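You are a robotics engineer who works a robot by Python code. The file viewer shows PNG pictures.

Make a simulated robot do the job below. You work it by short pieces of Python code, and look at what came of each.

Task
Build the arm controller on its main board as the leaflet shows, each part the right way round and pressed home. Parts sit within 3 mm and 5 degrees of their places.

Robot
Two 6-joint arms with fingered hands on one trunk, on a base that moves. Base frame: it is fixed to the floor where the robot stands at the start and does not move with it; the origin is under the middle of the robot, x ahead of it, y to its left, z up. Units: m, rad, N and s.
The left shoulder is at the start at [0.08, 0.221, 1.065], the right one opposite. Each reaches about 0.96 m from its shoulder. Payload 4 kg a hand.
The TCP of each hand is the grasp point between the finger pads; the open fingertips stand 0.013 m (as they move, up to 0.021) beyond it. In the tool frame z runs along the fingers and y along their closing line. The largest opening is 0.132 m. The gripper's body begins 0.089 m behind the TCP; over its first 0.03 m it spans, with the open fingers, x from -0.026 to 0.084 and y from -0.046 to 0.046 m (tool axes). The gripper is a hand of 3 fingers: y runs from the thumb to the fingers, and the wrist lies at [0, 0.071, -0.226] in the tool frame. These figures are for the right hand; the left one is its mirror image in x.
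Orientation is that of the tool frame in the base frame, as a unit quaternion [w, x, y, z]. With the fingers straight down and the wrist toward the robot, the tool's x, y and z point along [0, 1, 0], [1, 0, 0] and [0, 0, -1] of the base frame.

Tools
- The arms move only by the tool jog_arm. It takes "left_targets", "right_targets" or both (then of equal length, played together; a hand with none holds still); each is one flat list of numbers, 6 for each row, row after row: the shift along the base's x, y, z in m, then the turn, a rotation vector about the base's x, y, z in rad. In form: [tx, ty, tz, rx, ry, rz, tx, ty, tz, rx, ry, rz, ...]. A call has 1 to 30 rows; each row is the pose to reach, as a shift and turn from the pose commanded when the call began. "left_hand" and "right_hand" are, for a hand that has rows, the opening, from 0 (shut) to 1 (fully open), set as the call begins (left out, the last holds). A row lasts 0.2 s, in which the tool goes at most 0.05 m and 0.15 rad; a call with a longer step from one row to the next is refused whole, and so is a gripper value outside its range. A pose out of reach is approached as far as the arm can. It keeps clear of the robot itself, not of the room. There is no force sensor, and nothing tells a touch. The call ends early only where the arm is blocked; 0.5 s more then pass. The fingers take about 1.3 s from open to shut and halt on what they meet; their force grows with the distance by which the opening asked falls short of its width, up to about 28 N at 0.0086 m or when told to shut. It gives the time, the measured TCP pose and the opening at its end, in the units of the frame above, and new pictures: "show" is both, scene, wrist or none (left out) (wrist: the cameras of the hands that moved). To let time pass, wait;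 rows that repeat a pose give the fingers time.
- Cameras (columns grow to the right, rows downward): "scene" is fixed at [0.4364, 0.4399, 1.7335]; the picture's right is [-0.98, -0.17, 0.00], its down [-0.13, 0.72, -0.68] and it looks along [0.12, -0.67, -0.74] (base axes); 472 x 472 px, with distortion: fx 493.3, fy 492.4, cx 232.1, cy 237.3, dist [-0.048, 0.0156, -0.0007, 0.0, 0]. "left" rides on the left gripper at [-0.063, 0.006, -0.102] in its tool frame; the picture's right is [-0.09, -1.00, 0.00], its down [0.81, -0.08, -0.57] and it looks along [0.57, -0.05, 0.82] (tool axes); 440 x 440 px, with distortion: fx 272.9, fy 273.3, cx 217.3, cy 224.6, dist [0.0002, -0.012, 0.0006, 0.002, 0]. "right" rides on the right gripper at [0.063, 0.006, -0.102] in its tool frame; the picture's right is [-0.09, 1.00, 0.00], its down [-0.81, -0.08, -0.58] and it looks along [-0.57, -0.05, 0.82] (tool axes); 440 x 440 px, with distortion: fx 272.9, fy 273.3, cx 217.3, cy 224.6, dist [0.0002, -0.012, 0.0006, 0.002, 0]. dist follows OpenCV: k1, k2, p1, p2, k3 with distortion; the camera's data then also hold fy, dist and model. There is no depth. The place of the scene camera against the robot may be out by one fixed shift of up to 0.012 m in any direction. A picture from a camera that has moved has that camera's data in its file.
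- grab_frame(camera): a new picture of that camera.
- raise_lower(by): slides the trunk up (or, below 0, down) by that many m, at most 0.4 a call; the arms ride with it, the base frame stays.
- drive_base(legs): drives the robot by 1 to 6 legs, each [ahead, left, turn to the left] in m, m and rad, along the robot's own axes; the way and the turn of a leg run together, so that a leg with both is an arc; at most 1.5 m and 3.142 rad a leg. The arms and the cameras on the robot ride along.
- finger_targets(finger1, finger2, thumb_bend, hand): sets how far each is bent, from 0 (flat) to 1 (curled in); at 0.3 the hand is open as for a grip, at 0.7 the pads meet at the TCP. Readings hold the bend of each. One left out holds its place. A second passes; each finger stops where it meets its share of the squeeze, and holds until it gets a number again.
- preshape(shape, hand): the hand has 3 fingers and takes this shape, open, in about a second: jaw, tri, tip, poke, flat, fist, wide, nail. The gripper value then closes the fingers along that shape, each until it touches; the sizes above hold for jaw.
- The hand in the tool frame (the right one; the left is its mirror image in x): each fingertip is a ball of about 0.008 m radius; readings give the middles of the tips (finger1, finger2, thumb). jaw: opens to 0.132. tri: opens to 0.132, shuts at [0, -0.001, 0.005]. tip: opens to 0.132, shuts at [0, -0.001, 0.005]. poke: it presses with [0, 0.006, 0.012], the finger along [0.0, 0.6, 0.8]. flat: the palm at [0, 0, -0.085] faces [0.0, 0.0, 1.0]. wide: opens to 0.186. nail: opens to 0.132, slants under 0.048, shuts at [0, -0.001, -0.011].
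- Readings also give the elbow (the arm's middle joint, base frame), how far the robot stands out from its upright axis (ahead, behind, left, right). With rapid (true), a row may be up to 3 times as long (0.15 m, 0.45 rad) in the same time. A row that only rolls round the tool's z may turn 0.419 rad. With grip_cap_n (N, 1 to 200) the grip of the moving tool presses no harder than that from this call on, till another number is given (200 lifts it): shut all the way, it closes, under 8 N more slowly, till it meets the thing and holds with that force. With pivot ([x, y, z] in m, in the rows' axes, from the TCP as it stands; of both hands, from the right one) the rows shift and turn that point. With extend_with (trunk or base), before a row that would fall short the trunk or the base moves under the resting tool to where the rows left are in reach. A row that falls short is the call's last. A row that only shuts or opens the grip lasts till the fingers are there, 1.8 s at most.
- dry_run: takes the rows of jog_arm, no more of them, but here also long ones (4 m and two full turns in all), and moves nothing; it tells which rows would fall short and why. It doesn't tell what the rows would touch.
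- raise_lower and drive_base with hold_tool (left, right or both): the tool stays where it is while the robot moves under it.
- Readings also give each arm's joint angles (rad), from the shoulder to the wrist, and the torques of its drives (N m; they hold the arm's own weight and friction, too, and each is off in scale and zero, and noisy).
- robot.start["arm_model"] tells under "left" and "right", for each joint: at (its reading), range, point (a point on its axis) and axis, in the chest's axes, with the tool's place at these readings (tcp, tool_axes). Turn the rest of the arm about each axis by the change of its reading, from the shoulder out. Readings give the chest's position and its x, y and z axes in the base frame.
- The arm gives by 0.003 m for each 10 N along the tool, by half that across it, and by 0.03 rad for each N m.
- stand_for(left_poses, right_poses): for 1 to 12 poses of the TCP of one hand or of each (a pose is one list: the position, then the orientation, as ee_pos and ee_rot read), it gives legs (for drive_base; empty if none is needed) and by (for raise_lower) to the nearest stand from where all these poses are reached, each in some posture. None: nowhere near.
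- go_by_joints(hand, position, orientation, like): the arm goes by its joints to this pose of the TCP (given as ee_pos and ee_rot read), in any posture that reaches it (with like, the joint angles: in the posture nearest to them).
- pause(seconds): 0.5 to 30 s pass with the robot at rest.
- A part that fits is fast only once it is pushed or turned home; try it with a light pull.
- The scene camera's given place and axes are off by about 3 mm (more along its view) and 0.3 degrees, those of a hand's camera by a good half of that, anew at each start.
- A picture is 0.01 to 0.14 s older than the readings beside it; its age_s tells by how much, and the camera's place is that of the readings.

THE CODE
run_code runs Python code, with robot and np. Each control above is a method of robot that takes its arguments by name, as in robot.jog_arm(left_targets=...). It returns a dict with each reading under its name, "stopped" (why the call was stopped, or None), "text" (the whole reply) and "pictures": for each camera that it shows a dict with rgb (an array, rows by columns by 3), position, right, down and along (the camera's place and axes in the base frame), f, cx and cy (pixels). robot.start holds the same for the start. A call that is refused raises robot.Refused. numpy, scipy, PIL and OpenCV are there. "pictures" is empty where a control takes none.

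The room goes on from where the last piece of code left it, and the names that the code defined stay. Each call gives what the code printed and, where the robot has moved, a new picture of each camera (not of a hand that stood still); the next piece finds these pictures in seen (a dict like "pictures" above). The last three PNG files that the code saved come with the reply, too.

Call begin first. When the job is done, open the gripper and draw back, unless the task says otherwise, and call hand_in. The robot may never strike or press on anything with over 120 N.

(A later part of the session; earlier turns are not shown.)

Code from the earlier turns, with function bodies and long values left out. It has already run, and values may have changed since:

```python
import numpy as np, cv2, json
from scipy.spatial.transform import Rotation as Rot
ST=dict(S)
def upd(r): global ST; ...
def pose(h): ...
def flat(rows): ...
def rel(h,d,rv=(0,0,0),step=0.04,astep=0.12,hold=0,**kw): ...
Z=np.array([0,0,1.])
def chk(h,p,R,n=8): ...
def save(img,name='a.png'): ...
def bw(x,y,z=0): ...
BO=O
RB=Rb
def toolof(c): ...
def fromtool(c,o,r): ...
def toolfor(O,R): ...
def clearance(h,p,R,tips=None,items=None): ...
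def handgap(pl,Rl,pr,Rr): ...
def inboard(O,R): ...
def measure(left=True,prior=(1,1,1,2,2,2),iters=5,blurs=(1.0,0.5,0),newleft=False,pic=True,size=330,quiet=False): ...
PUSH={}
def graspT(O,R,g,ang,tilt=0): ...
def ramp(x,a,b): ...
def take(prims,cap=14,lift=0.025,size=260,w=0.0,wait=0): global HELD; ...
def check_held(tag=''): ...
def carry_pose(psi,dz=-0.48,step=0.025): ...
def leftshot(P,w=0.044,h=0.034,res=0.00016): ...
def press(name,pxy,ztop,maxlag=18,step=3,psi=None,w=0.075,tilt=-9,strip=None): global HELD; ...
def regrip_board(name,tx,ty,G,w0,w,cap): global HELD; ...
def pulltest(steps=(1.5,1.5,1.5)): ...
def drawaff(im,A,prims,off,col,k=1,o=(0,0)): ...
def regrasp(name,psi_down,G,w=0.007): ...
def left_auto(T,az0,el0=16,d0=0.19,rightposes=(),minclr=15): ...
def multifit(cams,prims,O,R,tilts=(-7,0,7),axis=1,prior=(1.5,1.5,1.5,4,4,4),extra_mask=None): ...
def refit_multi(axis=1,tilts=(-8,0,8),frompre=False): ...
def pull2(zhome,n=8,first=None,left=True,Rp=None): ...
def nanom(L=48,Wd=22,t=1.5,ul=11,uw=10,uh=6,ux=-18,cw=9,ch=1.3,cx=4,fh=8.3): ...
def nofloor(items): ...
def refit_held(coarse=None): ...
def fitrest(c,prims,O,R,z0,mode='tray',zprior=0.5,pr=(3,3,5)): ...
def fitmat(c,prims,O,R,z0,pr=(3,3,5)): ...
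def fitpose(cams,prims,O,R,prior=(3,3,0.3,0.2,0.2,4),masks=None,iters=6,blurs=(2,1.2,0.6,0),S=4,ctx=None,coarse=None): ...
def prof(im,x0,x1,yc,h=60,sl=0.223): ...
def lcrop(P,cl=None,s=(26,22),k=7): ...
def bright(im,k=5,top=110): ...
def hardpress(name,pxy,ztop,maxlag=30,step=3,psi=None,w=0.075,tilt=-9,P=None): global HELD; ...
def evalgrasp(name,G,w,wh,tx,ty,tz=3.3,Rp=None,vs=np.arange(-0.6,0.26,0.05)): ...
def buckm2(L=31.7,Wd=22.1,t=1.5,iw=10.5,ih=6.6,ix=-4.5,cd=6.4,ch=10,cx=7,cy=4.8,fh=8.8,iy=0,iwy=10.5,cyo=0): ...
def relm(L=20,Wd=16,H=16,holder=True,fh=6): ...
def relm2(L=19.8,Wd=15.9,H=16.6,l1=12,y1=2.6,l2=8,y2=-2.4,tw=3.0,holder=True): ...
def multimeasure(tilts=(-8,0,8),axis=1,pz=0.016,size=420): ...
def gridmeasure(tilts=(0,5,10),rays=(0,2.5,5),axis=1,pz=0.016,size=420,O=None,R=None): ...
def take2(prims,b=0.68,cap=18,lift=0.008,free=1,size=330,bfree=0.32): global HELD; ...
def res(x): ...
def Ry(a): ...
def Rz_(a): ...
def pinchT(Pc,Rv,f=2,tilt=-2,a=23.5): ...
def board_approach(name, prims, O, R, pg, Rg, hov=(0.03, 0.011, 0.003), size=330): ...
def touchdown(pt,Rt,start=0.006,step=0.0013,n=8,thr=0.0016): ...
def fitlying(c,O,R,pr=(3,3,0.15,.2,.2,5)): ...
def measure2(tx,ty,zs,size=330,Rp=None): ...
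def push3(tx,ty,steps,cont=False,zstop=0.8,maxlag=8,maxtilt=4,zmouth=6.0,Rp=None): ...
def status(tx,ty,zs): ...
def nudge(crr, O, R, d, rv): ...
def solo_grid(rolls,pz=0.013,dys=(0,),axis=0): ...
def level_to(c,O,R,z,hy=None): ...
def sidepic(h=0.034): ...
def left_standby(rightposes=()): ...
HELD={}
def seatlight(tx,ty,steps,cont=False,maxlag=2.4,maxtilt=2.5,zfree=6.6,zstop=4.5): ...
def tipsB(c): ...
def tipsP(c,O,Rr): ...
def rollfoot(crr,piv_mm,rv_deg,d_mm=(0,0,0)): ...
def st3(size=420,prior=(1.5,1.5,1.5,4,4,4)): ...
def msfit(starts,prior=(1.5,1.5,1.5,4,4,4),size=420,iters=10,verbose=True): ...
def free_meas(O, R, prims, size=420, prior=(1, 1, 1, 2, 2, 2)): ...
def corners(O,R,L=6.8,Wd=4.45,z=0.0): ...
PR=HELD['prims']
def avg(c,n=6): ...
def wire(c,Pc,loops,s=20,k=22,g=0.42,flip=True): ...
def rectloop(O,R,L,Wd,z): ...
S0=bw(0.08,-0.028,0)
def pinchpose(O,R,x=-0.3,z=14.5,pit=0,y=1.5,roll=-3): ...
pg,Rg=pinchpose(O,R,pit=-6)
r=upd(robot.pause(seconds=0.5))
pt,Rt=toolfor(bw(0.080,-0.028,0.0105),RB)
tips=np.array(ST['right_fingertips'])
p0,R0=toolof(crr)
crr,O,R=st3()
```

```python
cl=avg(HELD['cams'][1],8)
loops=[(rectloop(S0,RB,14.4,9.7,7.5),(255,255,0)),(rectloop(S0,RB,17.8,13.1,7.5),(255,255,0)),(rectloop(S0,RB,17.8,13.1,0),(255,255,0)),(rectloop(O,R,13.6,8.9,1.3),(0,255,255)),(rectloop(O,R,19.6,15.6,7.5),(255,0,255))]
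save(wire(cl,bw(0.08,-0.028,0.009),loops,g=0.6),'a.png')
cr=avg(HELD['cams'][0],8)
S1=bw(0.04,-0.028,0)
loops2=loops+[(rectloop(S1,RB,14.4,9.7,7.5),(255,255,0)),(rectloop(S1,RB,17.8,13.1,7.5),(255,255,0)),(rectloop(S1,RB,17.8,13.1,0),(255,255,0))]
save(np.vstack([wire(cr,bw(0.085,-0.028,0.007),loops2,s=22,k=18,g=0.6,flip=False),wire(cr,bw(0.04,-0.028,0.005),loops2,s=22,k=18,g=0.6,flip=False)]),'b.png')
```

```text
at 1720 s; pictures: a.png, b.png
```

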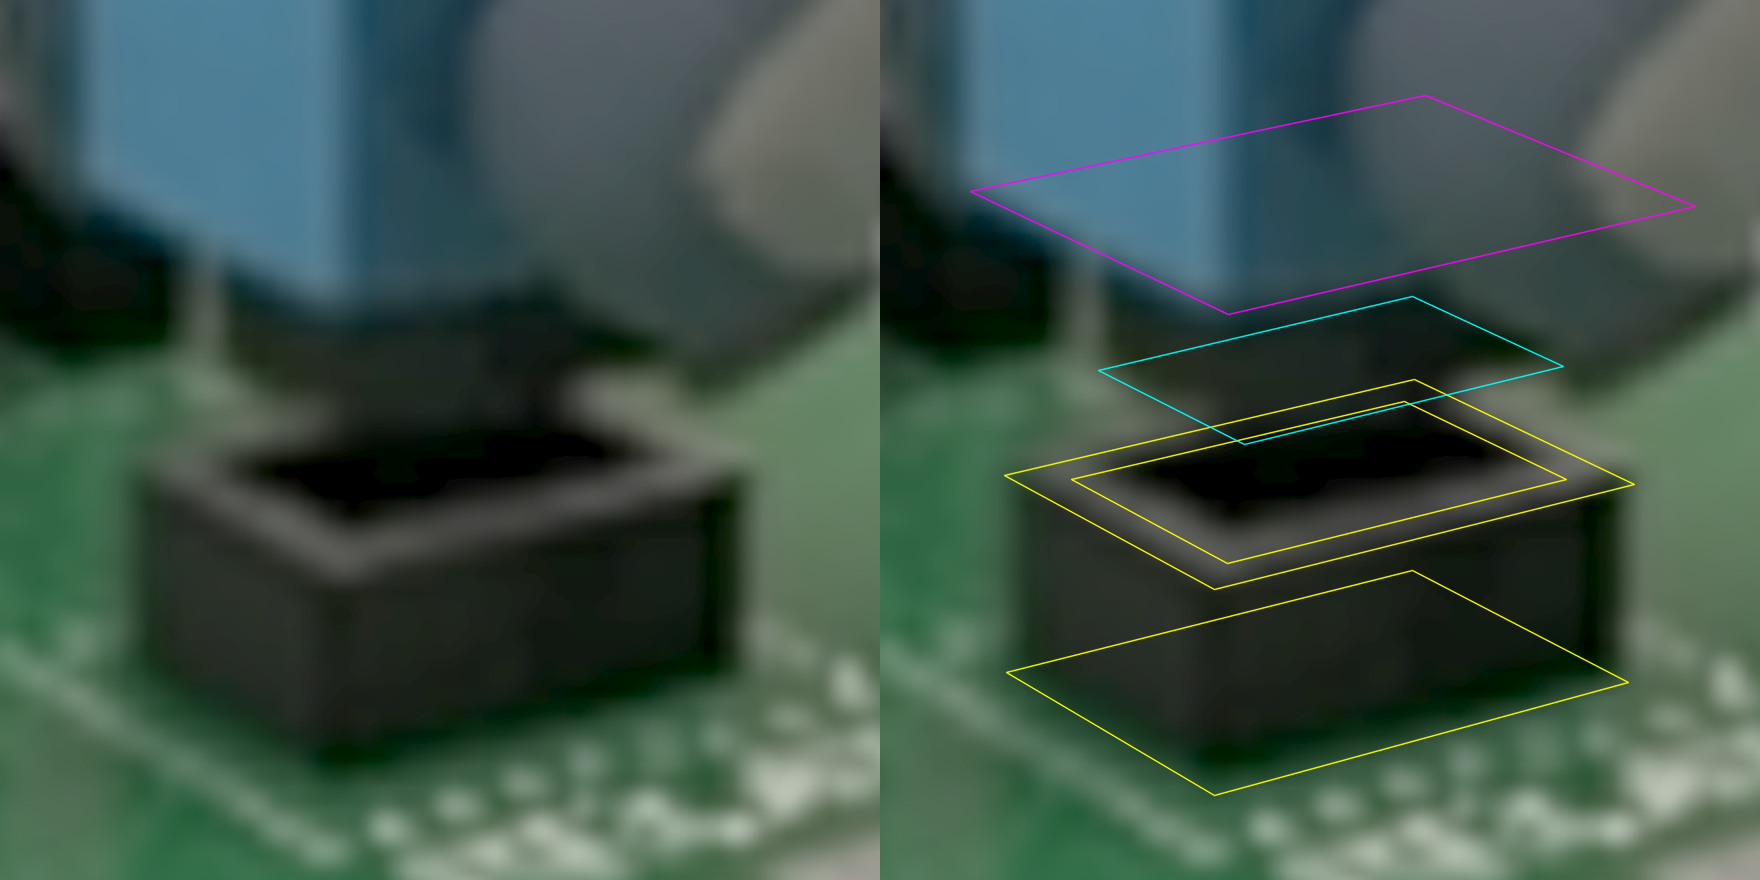

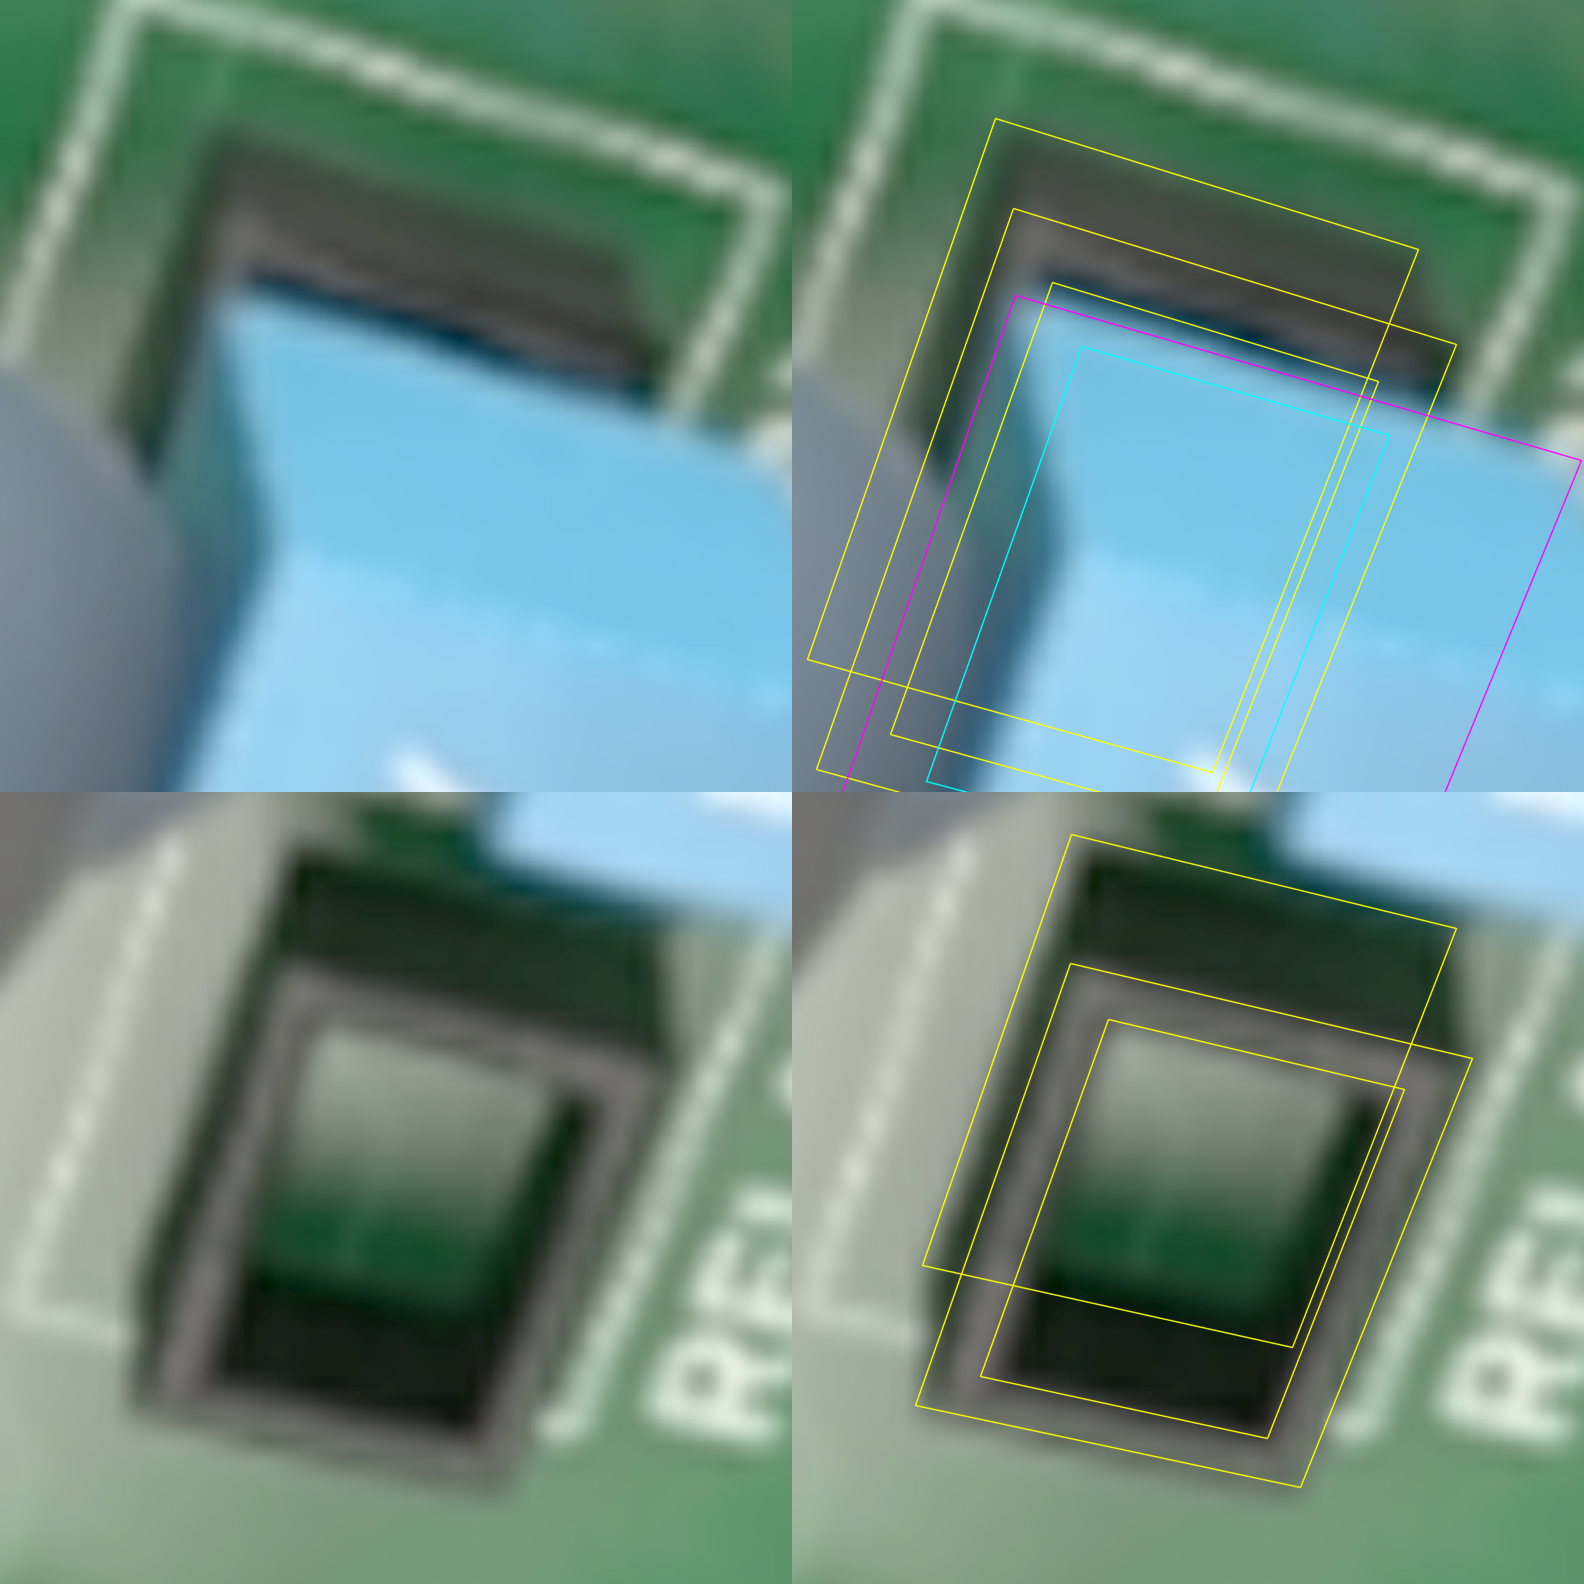

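```python
def down(dz,tx,ty,gain=0.7,size=420,mx=0.6):
    global crr,O,R
    b,a=inboard(O,R)
    rel('right',RB@np.array([np.clip((tx-b[0])*gain,-mx,mx),np.clip((ty-b[1])*gain,-mx,mx),-dz])*1e-3,step=0.002,hold=2)
    PUSH['cmd']-=dz
    crr,O,R=measure(True,prior=(1.5,1.5,1.5,4,4,4),iters=8,blurs=(1.5,1,0.5,0),size=size,quiet=True)
    b,a=inboard(O,R); tc=RB.T@(toolof(crr)[0]-BO)*1000; PUSH['lag']=tc[2]-PUSH['cmd']
    print('part',np.round(b,2),np.round(a,1),'tcp',np.round(tc,1),'lag %.1f'%PUSH['lag'],'tipsP',np.round(tipsP(crr,O,R)[1:],1).tolist(),ST['right_joint torques'][1:4])
    return b,a
PUSH['cmd']=(RB.T@(toolof(crr)[0]-BO))[2]*1000
for dz in (1.5,1.2,1.0,1.0):
    b,a=down(dz,80.0,-28.15)
    if np.abs(a).max()>2.5: break
```

```text
part [ 79.7  -27.59   8.81] [ 0.3 -0.6  0.4] tcp [ 84.1 -23.4  28. ] lag 0.0 tipsP [[-0.4, -13.1, 14.8], [-0.8, 16.4, 13.2]] [12.35, -0.13, 5.22]
part [ 80.39 -27.96   8.07] [ 0.7 -0.2  0.4] tcp [ 84.8 -23.9  27.1] lag 0.3 tipsP [[-0.4, -13.2, 14.7], [-0.8, 16.2, 12.9]] [11.75, -0.2, 5.79]
part [ 80.42 -27.99   7.52] [ 1.1 -3.3  0.8] tcp [ 84.1 -24.1  26.4] lag 0.6 tipsP [[-0.5, -13.3, 14.8], [-0.8, 16.1, 12.7]] [11.47, -0.12, 4.98]
at 1722 s; pictures: scene, right, a.png
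```

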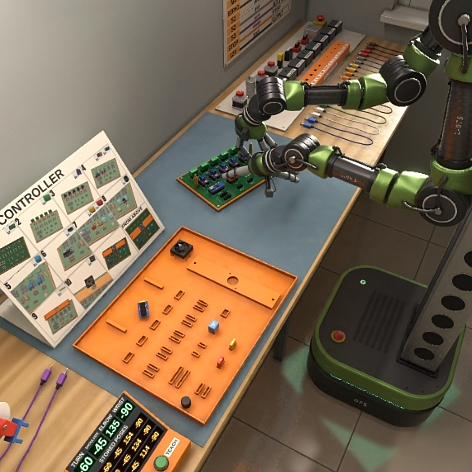

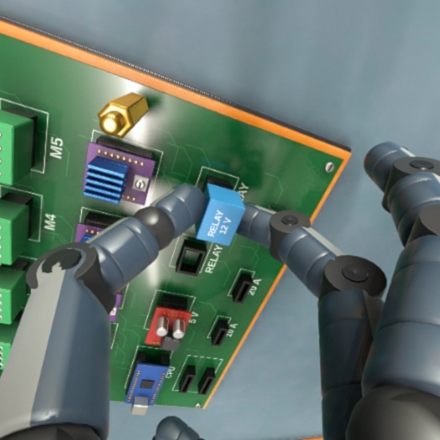

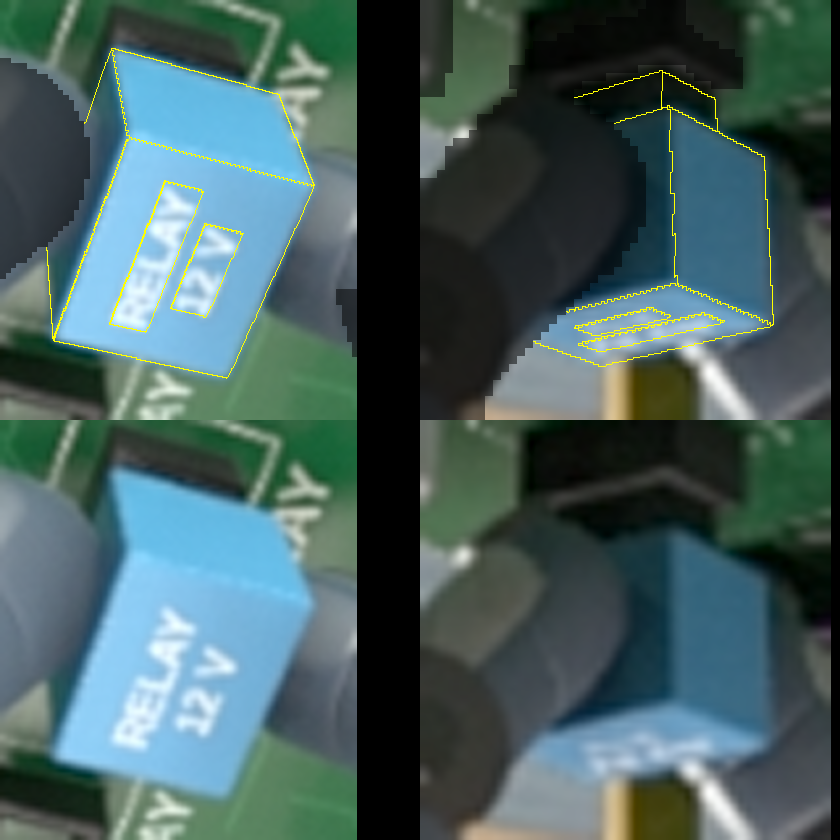

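```python
rel('right',[0,0,0.0022],step=0.002,hold=2)
crr,O,R=st3()
for k in range(4):
    b,a=inboard(O,R)
    e=np.array([79.85,-28.05,9.0])-b
    if np.abs(e[:2]).max()<0.2 and np.abs(a).max()<0.7: break
    pt,Rt=toolfor(bw(0.07985,-0.02805,0.009),RB); p0,R0=toolof(crr)
    if np.abs(a).max()<0.7: rel('right',RB@np.r_[e[:2]*0.6,0]*1e-3,step=0.002,hold=3)
    else: rel('right',pt-p0,Rot.from_matrix(Rt@R0.T).as_rotvec(),step=0.001,astep=0.02,hold=3)
    crr,O,R=measure(True,prior=(1.5,1.5,1.5,4,4,4),iters=6,blurs=(1,0.5,0),size=420)
```

```text
part [ 79.9  -28.55   8.66] [-0.31 -1.13  0.58] tcp [ 84.15 -24.16  27.75] slip [-0.1  0.8 -0.2  2.6 -0.2 -0.2] ncc [0.9  0.85] w 0.07
 corners [[86.7, -24.0, 8.8], [86.7, -32.9, 8.8], [73.1, -24.2, 8.5], [73.2, -33.1, 8.5]]
 tipsB [[79.32, -41.62, 23.32], [78.71, -12.17, 21.7]]  tipsP [[-0.43, -13.14, 14.6], [-0.77, 16.32, 13.15]] 5.84
part [ 80.15 -27.95   9.43] [0.28 0.19 0.04] tcp [ 84.86 -23.81  28.48] slip [ 0.1 -0.  -0.   0.  -0.3 -0. ] ncc [0.89 0.85] w 0.07
part [ 80.05 -28.18   9.41] [0.03 0.35 0.05] tcp [ 84.83 -23.92  28.5 ] slip [-0.   0.1 -0.   0.3  0.1 -0. ] ncc [0.89 0.85] w 0.07
at 1725 s; pictures: scene, a.png
```

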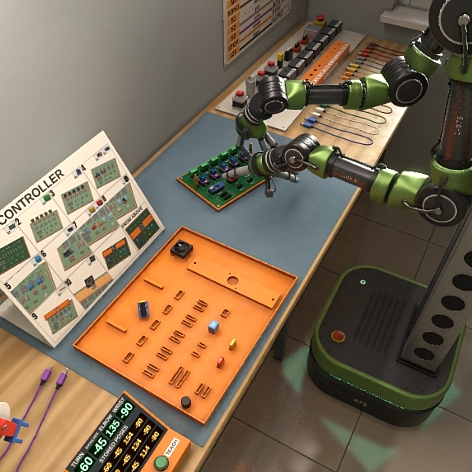

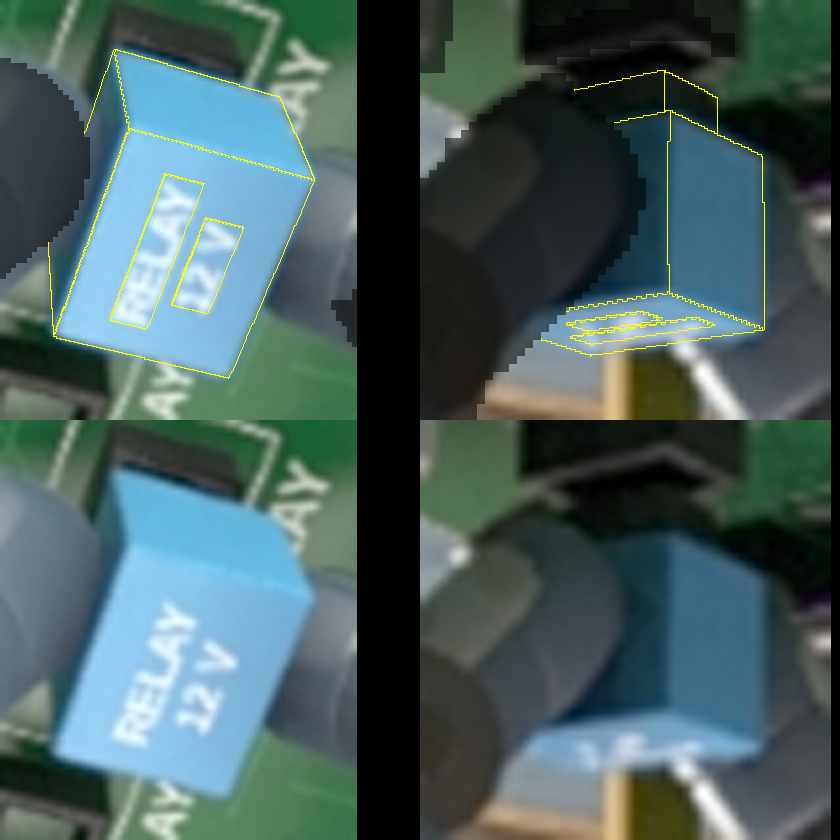

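```python
PUSH['cmd']=(RB.T@(toolof(crr)[0]-BO))[2]*1000
for dz in (1.0,1.0,1.0,1.0):
    b,a=down(dz,79.85,-28.05,gain=0.4,mx=0.25)
    if np.abs(a).max()>2.0: break
```

```text
part [ 79.98 -28.23   8.61] [-0.   0.4  0.1] tcp [ 84.8 -23.9  27.7] lag 0.2 tipsP [[-0.4, -13.1, 14.6], [-0.7, 16.4, 13.2]] [12.0, -0.11, 5.85]
part [ 80.05 -27.95   7.95] [ 0.4 -0.1 -0. ] tcp [ 84.7 -23.9  26.9] lag 0.4 tipsP [[-0.4, -13.2, 14.6], [-0.8, 16.3, 13.0]] [12.37, -0.16, 5.66]
part [ 79.95 -27.91   7.38] [ 0.4 -0.2  0. ] tcp [ 84.6 -23.8  26.3] lag 0.8 tipsP [[-0.4, -13.2, 14.5], [-0.8, 16.3, 12.9]] [11.34, -0.32, 5.15]
part [ 79.75 -28.03   6.61] [ 0.  -3.2  0.9] tcp [ 83.8 -24.3  25.1] lag 0.6 tipsP [[0.2, -13.9, 14.6], [-0.4, 17.3, 12.0]] [11.82, -0.57, 5.7]
at 1728 s; pictures: scene, right, a.png
```

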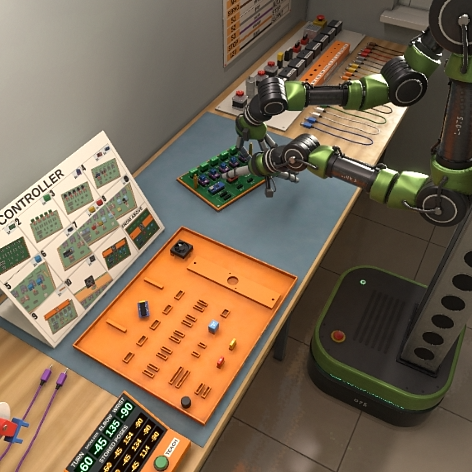

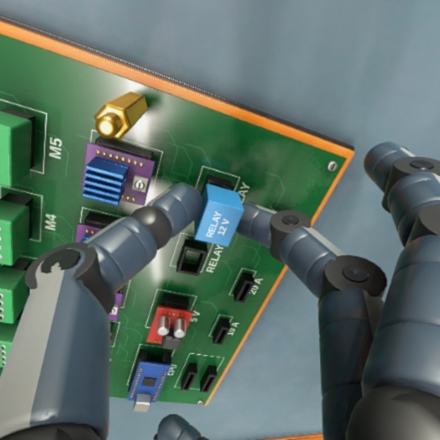

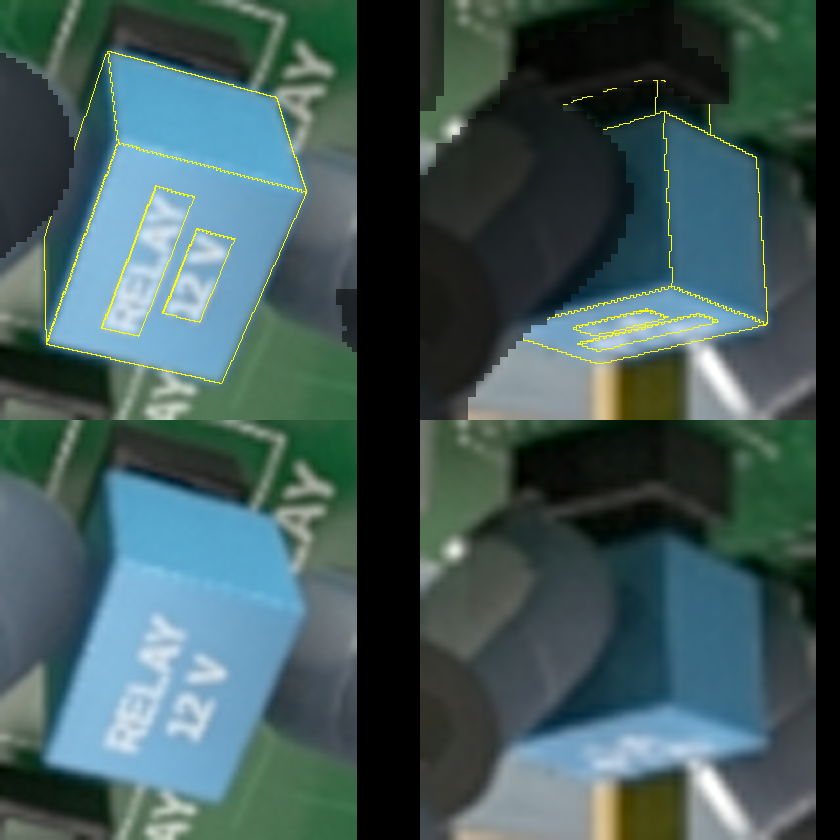

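```python
print(ST['right_fingertips'],ST['right_bend'],ST['right_grip_width'])
r=upd(robot.pause(seconds=0.5)); print(r['right_fingertips'],r['right_bend'])
crr,O,R=st3()
print(r['text'][:1500])
```

```text
[[0.0118, 0.0714, 0.0063], [-0.0118, 0.0136, 0.0046], [0.0004, -0.0152, 0.005]] [0.32, 0.67, 0.67] 0.0718
[[0.0118, 0.0714, 0.0063], [-0.0121, 0.0127, 0.005], [-0.0007, -0.0154, 0.0039]] [0.32, 0.66, 0.67]
part [ 79.77 -27.95   6.64] [ 0.28 -2.7   0.82] tcp [ 83.89 -24.3   24.85] slip [ 0.1 -0.   0.3  0.2 -0.5 -0.1] ncc [0.9  0.86] w 0.0709
 corners [[86.5, -23.4, 7.0], [86.6, -32.3, 6.9], [72.9, -23.6, 6.3], [73.0, -32.5, 6.3]]
 tipsB [[78.84, -41.25, 20.39], [77.28, -10.96, 19.26]]  tipsP [[-0.47, -13.22, 13.85], [-1.65, 17.08, 12.64]] 5.98
clock: 1729.0
left_ee_pos: [0.5288, -0.6256, 0.8292]
left_ee_rot: [0.165, 0.745, -0.597, 0.247]
left_grip_width: 0.1833
left_shape: wide
left_bend: [0.03, 0.03, 0.24]
left_fingertips: [[-0.0122, 0.1006, -0.0119], [0.0124, 0.101, -0.0124], [0.0001, -0.1013, -0.0127]]
left_joint angles: [-0.113, -0.288, 0.0, 1.854, -0.134, -0.644, -2.189]
left_joint torques: [0.03, 3.45, 0.78, 8.38, -0.08, 0.75, -0.02]
left_elbow: [0.1122, -0.3769, 1.053]
right_ee_pos: [0.5555, -0.7161, 0.8188]
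right_ee_rot: [-0.063, -0.627, 0.777, 0.02]
right_grip_width: 0.0709
right_shape: fingers
right_bend: [0.32, 0.66, 0.67]
right_fingertips: [[0.0118, 0.0714, 0.0063], [-0.0121, 0.0127, 0.005], [-0.0007, -0.0154, 0.0039]]
right_joint angles: [-0.595, 0.321, 0.0, 1.285, -0.353, -1.119, -2.606]
right_joint torques: [-0.26, 12.34, 0.12, 5.98, -0.25, 0.41, 0.06]
right_elbow: [0.183, -0.7844, 1.0749]
trunk travel left (down, up): [-0.674, 0.166]
robot x, y, heading: [0.0257, -0.5873, -0.325]
stands out: [0.604, 0.29, 0.301, 0.319]
chest position: [0.0299, -0.5901, 1.4206]
chest axes: [[0.9479, -0.3186, -0.0017], [0.3186, 0.9479, -0.0006], [0.0018, 0.0001, 1.0]]
at 1729 s; pictures: scene, a.png
```

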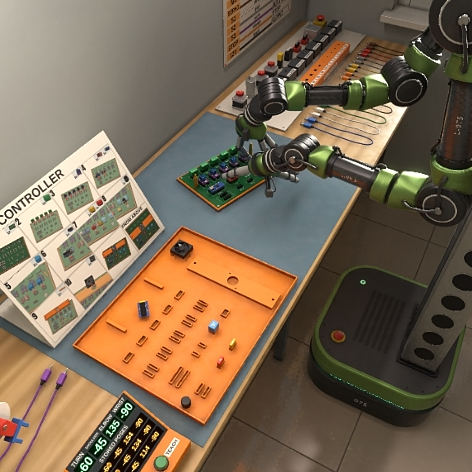

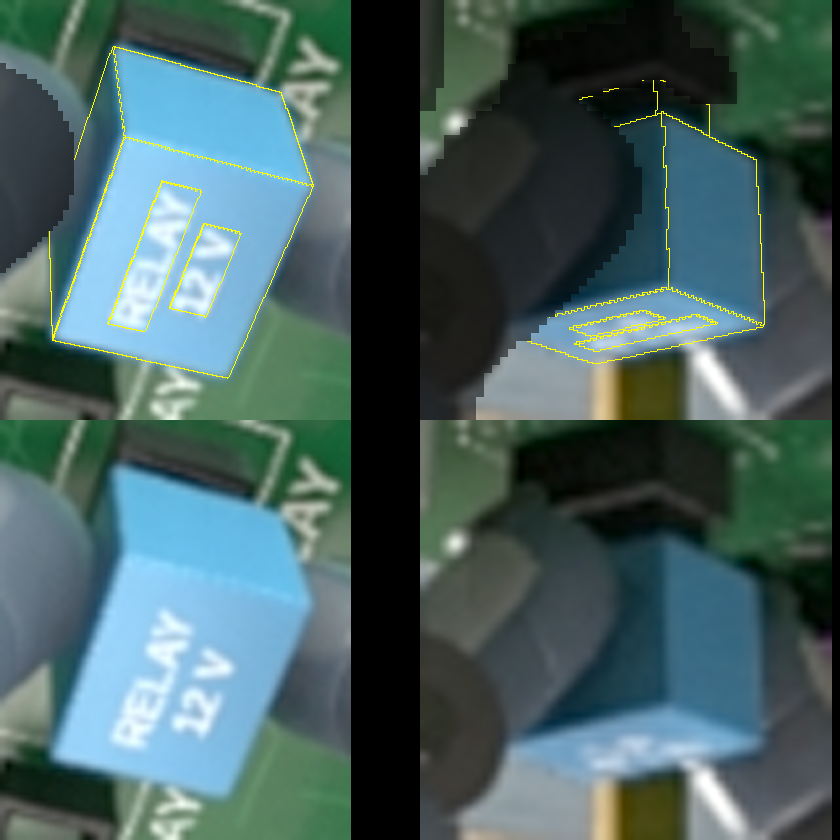

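```python
rel('right',RB@np.array([0.8,0,-0.4])*1e-3,step=0.002,hold=2)
crr,O,R=st3()
b,a=inboard(O,R)
if np.abs(a).max()<3:
    r=upd(robot.finger_targets(hand='right',finger2=0.65,thumb_bend=0.65)); r=upd(robot.pause(seconds=0.6))
    crr,O,R=free_meas(O,R,PR,prior=(1.5,1.5,1.5,5,5,3))
```

```text
part [ 79.77 -28.06   6.6 ] [-0.18 -0.35  0.84] tcp [ 84.36 -23.95  24.59] slip [-0.1  0.6  0.2  2.1 -1.   0. ] ncc [0.89 0.86] w 0.071
 corners [[86.5, -23.5, 6.6], [86.6, -32.4, 6.7], [72.9, -23.7, 6.5], [73.0, -32.6, 6.6]]
 tipsB [[79.3, -40.9, 20.13], [77.74, -10.61, 19.01]]  tipsP [[-0.58, -12.87, 13.49], [-1.7, 17.44, 12.47]] 5.45
part [ 79.08 -29.91   5.61] [-4.86 -0.31  0.26] tcp [ 84.52 -23.55  24.06] slip [-1.1  1.7 -1.   2.8  3.7 -0.6] ncc [0.88 0.86] w 0.0738
 corners [[85.9, -25.4, 5.3], [85.9, -34.3, 6.0], [72.3, -25.5, 5.2], [72.3, -34.4, 6.0]]
 tipsB [[80.32, -43.84, 18.9], [76.91, -6.84, 18.05]]  tipsP [[1.25, -15.01, 12.05], [-2.0, 21.94, 14.35]] 5.92
at 1731 s; pictures: scene, a.png
```

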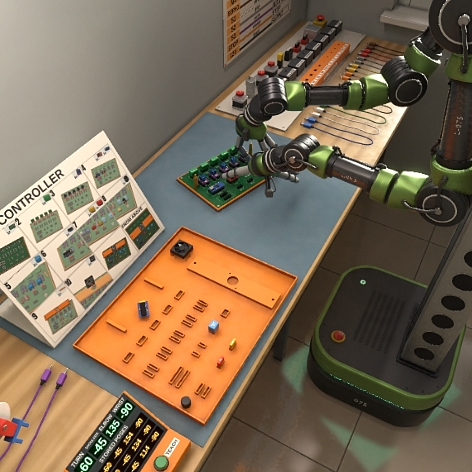

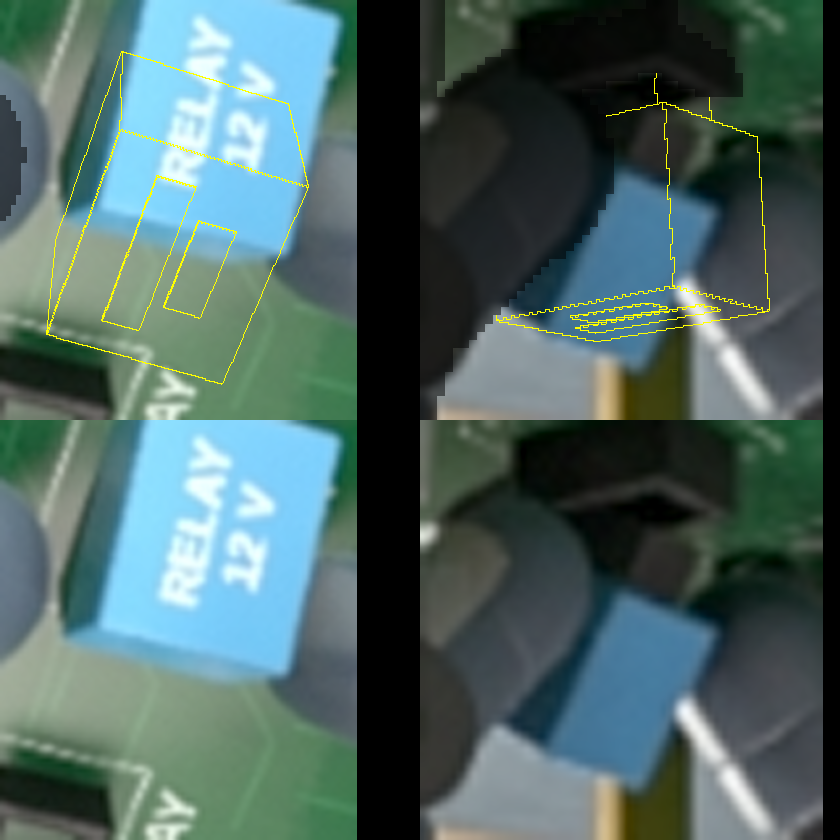

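```python
crr,O,R=msfit([((78.4,-28.5,7.0),(0,28,1)),((78,-28.5,7.2),(0,35,1)),((77.5,-28.5,7.5),(3,40,0)),((79,-28,7.5),(5,33,0))])
print(corners(O,R,z=1.3).tolist(),tipsP(crr,O,R).tolist())
```

```text
[7.54 5.5 ] [ 80.99 -26.87   6.69] [ 1.49 26.97  0.7 ]
[6.83 4.85] [ 78.43 -28.22   6.94] [-1.33 33.84  0.08]
[6.81 4.88] [ 78.3  -28.32   6.86] [-1.49 34.13  0.07]
[6.87 4.93] [ 78.65 -28.09   6.88] [-1.01 33.21  0.12]
[[84.8, -23.8, 4.1], [84.8, -32.7, 4.3], [73.5, -23.7, 11.7], [73.5, -32.6, 11.9]] [[28.69, -55.95, 41.19], [-5.0, -15.89, 10.63], [-7.56, 21.14, 8.85]]
at 1731 s; pictures: a.png
```

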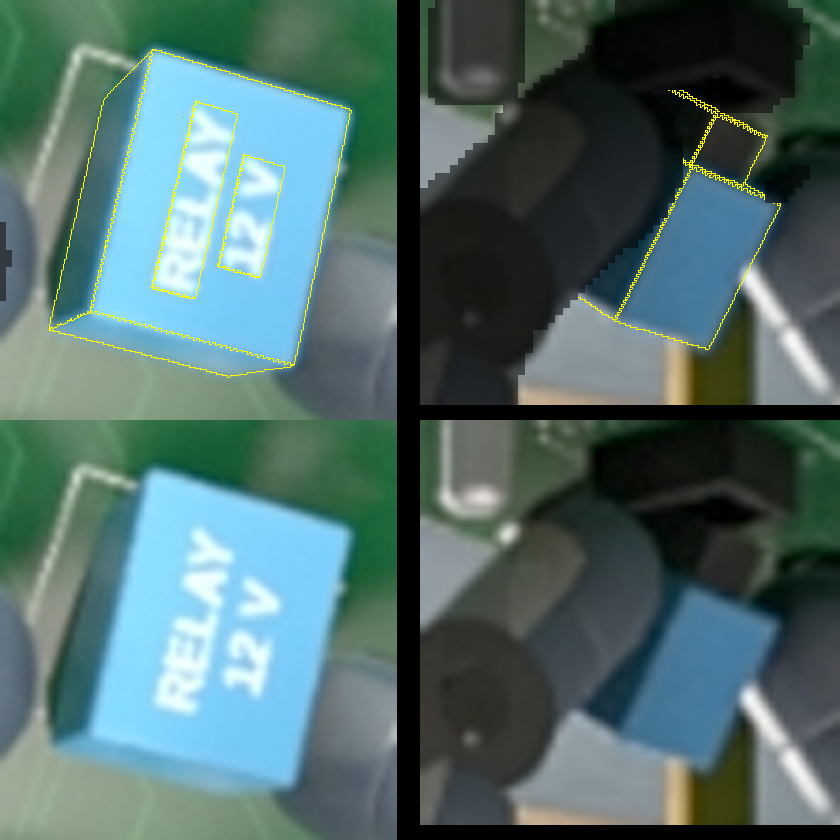

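```python
tips=np.array(ST['right_fingertips']); p0,R0=toolof(crr)
for pit in (-34,-28,-22,-16,-10):
    pg,Rg=pinchpose(O,R,x=-3.8,z=13,pit=pit,y=1.6)
    o_,r_=Rg.T@(O-pg),Rg.T@R
    out=[]
    for th,z in ((8,6.6),(5,3),(0,0.3)):
        Rw=RB@Ry(th); Rt=Rw@r_.T; pt=bw(0.0802,-0.028,z/1e3)-Rt@o_
        out.append((chk('right',pt,Rt)[0],handgap(*pose('left'),pt,Rt),clearance('right',pt,Rt,tips=np.array([tips[0],[-.012,.013,.005],[0,-.014,.004]]))))
    print(pit,chk('right',pg,Rg)[0],clearance('right',pg,Rg,tips=tips),out)
print(np.round(Ry(10),2))
```

```text
-34 0.4 (2.4, 'D5:pcb', 14) [(0.4, np.float64(28.7), (6.6, 'fix:sR2', 5)), (0.4, np.float64(23.1), (3.4, 'fix:sR2', 5)), (0.29, np.float64(16.7), (-1.1, 'D4:fin1', 11))]
-28 0.4 (2.5, 'D5:pot', 14) [(0.4, np.float64(37.5), (6.6, 'fix:sR2', 5)), (0.4, np.float64(30.7), (3.5, 'fix:sR2', 5)), (0.41, np.float64(22.4), (1.3, 'fix:sR2', 5))]
-22 0.39 (2.5, 'D5:pot', 14) [(0.4, np.float64(47.5), (6.6, 'fix:sR2', 5)), (0.4, np.float64(40.3), (3.5, 'fix:sR2', 5)), (0.4, np.float64(30.3), (1.3, 'fix:sR2', 5))]
-16 0.36 (1.3, 'fix:pcb', 3) [(0.4, np.float64(51.5), (6.7, 'fix:sR2', 5)), (0.4, np.float64(50.9), (3.5, 'fix:sR2', 5)), (0.4, np.float64(40.0), (1.3, 'fix:sR2', 5))]
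-10 0.31 (-1.6, 'fix:pcb', 3) [(0.4, np.float64(52.2), (6.6, 'fix:sR2', 9)), (0.4, np.float64(51.9), (3.5, 'fix:sR2', 5)), (0.4, np.float64(50.9), (1.3, 'fix:sR2', 5))]
[[ 0.98  0.    0.17]
 [ 0.    1.    0.  ]
 [-0.17  0.    0.98]]
at 1731 s; pictures: none, as the robot has not moved
```

```python
pg,Rg=pinchpose(O,R,x=-3.8,z=13,pit=-22,y=1.5)
rel('right',RB@np.array([0,-1.2,0.8])*1e-3,step=0.002,hold=2)
crr,O,R=free_meas(O,R,PR)
p0,R0=toolof(crr)
rel('right',pg-p0,Rot.from_matrix(Rg@R0.T).as_rotvec(),step=0.001,astep=0.03,hold=2)
crr,O,R=free_meas(O,R,PR)
p0,R0=toolof(crr); print('err',np.round(R.T@(p0-pg)*1000,2),np.round(np.degrees(R.T@Rot.from_matrix(R0@Rg.T).as_rotvec()),2))
```

```text
part [ 78.51 -28.29   6.98] [-1.54 33.74  0.01] tcp [ 84.52 -25.06  24.42] slip [-0.1 -0.   0.   0.1  0.2 -0. ] ncc [0.9  0.86] w 0.0738
 corners [[84.1, -23.9, 3.1], [84.2, -32.8, 3.3], [72.8, -23.8, 10.6], [72.9, -32.7, 10.9]]
 tipsB [[80.32, -45.34, 19.25], [76.91, -8.35, 18.4]]  tipsP [[-5.18, -17.37, 10.78], [-7.83, 19.66, 9.12]] 5.29
part [ 79.08 -27.68   6.85] [-0.34 31.59  0.38] tcp [ 89.33 -24.57  23.58] slip [ 0.1 -0.8 -0.1 -2.5  0.3  0. ] ncc [0.84 0.85] w 0.0738
 corners [[84.8, -23.2, 3.3], [84.9, -32.1, 3.3], [73.3, -23.3, 10.4], [73.3, -32.2, 10.4]]
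 tipsB [[83.23, -44.71, 20.02], [80.8, -7.63, 19.88]]  tipsP [[-3.45, -17.12, 13.27], [-5.27, 19.98, 12.14]] 6.35
err [ 0.19 -0.12  0.48] [ 0.14 -0.15 -0.22]
at 1735 s; pictures: scene, right, a.png
```

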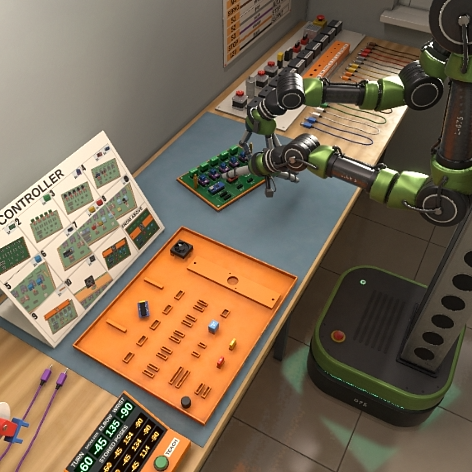

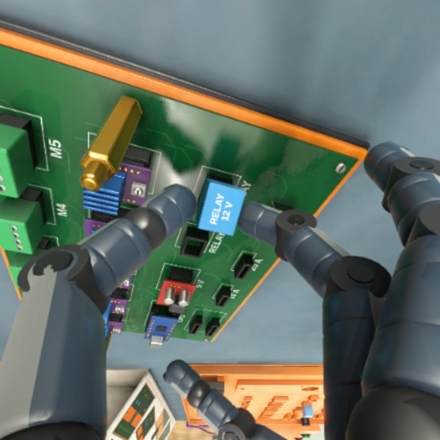

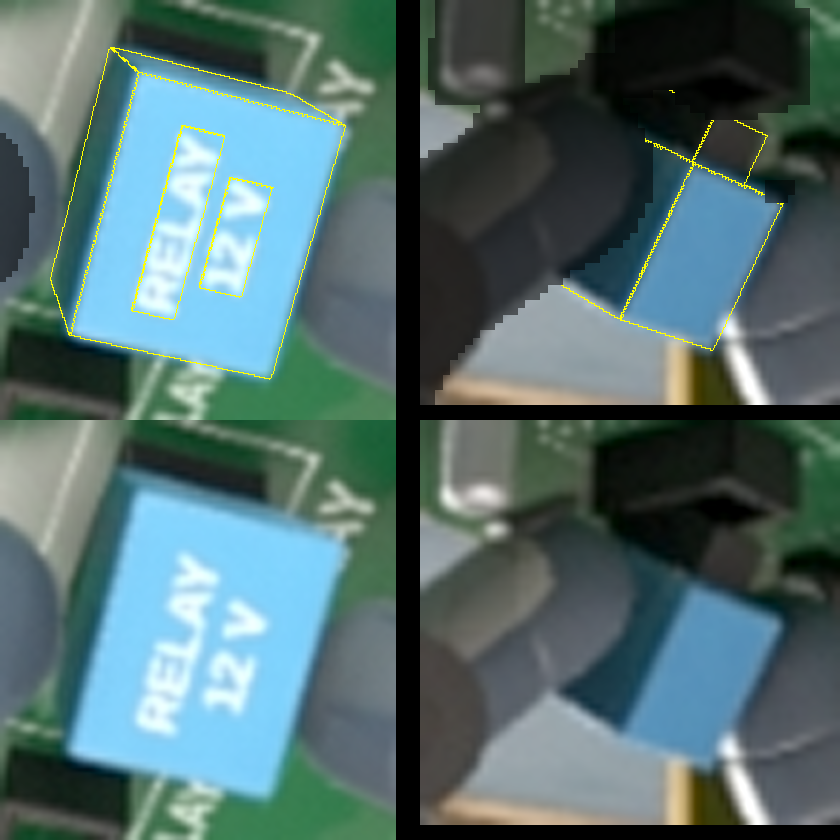

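```python
def tipsavg(n=4):
    T=[]
    for i in range(n):
        r=upd(robot.pause(seconds=0.5)); T.append(r['right_fingertips'])
    return np.round(np.mean(T,0)*1000,1)
r=upd(robot.finger_targets(hand='right',finger2=0.675,thumb_bend=0.675)); r=upd(robot.pause(seconds=0.5)); print(r['right_fingertips'],r['right_bend'])
crr,O,R=free_meas(O,R,PR,prior=(1.5,1.5,1.5,4,4,4))
r=upd(robot.finger_targets(hand='right',finger2=0.688,thumb_bend=0.688)); r=upd(robot.pause(seconds=0.5)); print(r['right_fingertips'],r['right_bend'])
crr,O,R=free_meas(O,R,PR,prior=(1.5,1.5,1.5,4,4,4))
```

```text
[[0.0118, 0.0714, 0.0063], [-0.0125, 0.0132, 0.0037], [0.001, -0.0136, 0.0039]] [0.32, 0.67, 0.66]
part [ 79.34 -27.47   8.07] [ 1.09 32.35 -1.62] tcp [ 89.48 -24.11  23.54] slip [ 0.  -0.3  1.2  0.1 -1.1 -2.3] ncc [0.85 0.84] w 0.07
 corners [[85.2, -23.2, 4.5], [84.9, -32.1, 4.4], [73.7, -22.9, 11.8], [73.5, -31.8, 11.7]]
 tipsB [[82.99, -41.45, 22.23], [84.12, -11.57, 19.66]]  tipsP [[-4.2, -13.71, 14.28], [-2.51, 16.16, 11.94]] 5.95
[[0.0118, 0.0714, 0.0063], [-0.0114, 0.0131, 0.0073], [0.0005, -0.0137, 0.0054]] [0.32, 0.66, 0.69]
part [ 78.7  -27.51   6.68] [ 3.55 33.05 -1.27] tcp [ 89.31 -24.15  23.98] slip [ 0.4  0.5 -1.4 -0.9 -2.3 -0.4] ncc [0.84 0.84] w 0.0692
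 corners [[84.6, -23.1, 3.2], [84.2, -32.0, 2.7], [73.2, -23.0, 10.6], [72.8, -31.9, 10.2]]
 tipsB [[83.11, -41.21, 18.93], [83.19, -11.82, 18.73]]  tipsP [[-2.94, -12.86, 13.54], [-2.87, 16.46, 11.51]] 5.37
at 1738 s; pictures: scene, right, a.png
```

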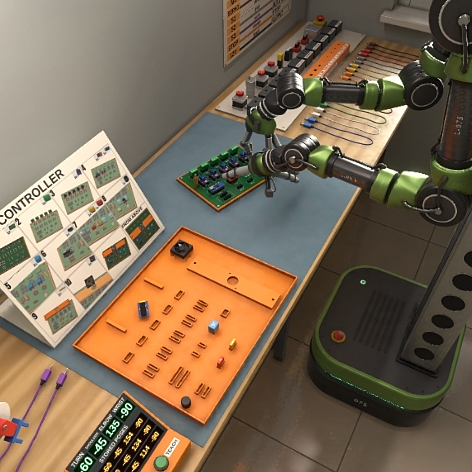

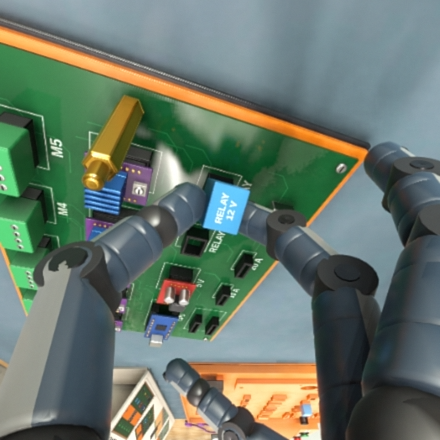

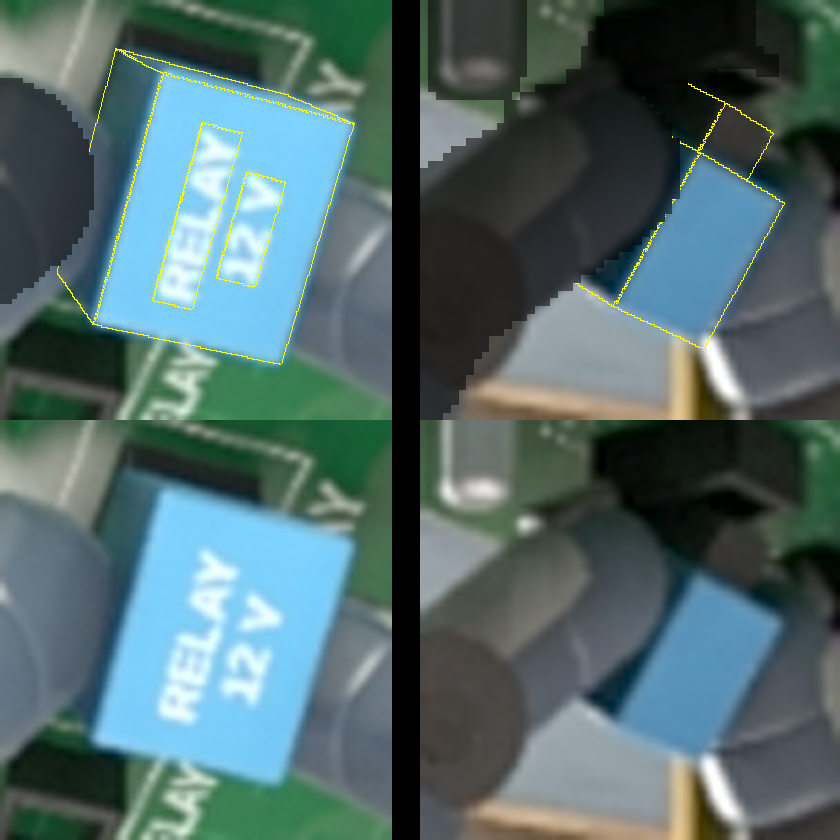

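```python
rel('right',[0,0,0.002],step=0.001,hold=2)
crr,O,R=st3()
def goto_part(crr,b,Rp,step=0.001,astep=0.03,hold=2):
    # move so that the part's origin goes straight to b (mm), turning about the origin
    O,R=fromtool(crr,HELD['o'],HELD['r']); p0,R0=toolof(crr); O2=bw(*(np.array(b)/1e3)); rv=Rot.from_matrix(RB@Rp@R.T).as_rotvec()
    n=int(min(28,max(1,np.ceil(np.linalg.norm(O2-O)/step),np.ceil(np.linalg.norm(rv)/astep)))); rows=[]
    for i in range(1,n+1):
        s=i/n; dR=Rot.from_rotvec(rv*s).as_matrix(); rows.append(np.r_[O+(O2-O)*s+dR@(p0-O)-p0,rv*s])
    rows+=[rows[-1]]*hold
    return upd(robot.jog_arm(right_targets=flat(rows)))
goto_part(crr,(79.5,-28,9.0),Ry(10))
crr,O,R=st3()
```

```text
part [ 78.94 -27.77   7.41] [ 3.64 33.38 -1.16] tcp [ 89.58 -24.19  25.01] slip [-0.1  0.2 -0.3  0.2 -0.3  0.1] ncc [0.84 0.84] w 0.0692
 corners [[84.8, -23.3, 3.9], [84.5, -32.2, 3.4], [73.4, -23.3, 11.4], [73.1, -32.2, 10.9]]
 tipsB [[83.38, -41.25, 19.96], [83.46, -11.87, 19.75]]  tipsP [[-3.18, -12.61, 13.78], [-3.04, 16.7, 11.71]] 6.01
part [ 78.78 -28.81   9.38] [-0.1   9.82 -0.13] tcp [ 81.4  -23.56  29.46] slip [-0.4  0.1  0.  -0.2  0.5 -0. ] ncc [0.89 0.85] w 0.0692
 corners [[85.5, -24.4, 8.2], [85.5, -33.3, 8.2], [72.1, -24.3, 10.5], [72.1, -33.2, 10.5]]
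 tipsB [[77.89, -41.06, 23.43], [77.7, -11.74, 21.48]]  tipsP [[-3.25, -12.27, 13.67], [-3.16, 17.05, 11.77]] 5.73
at 1742 s; pictures: scene, right, a.png
```

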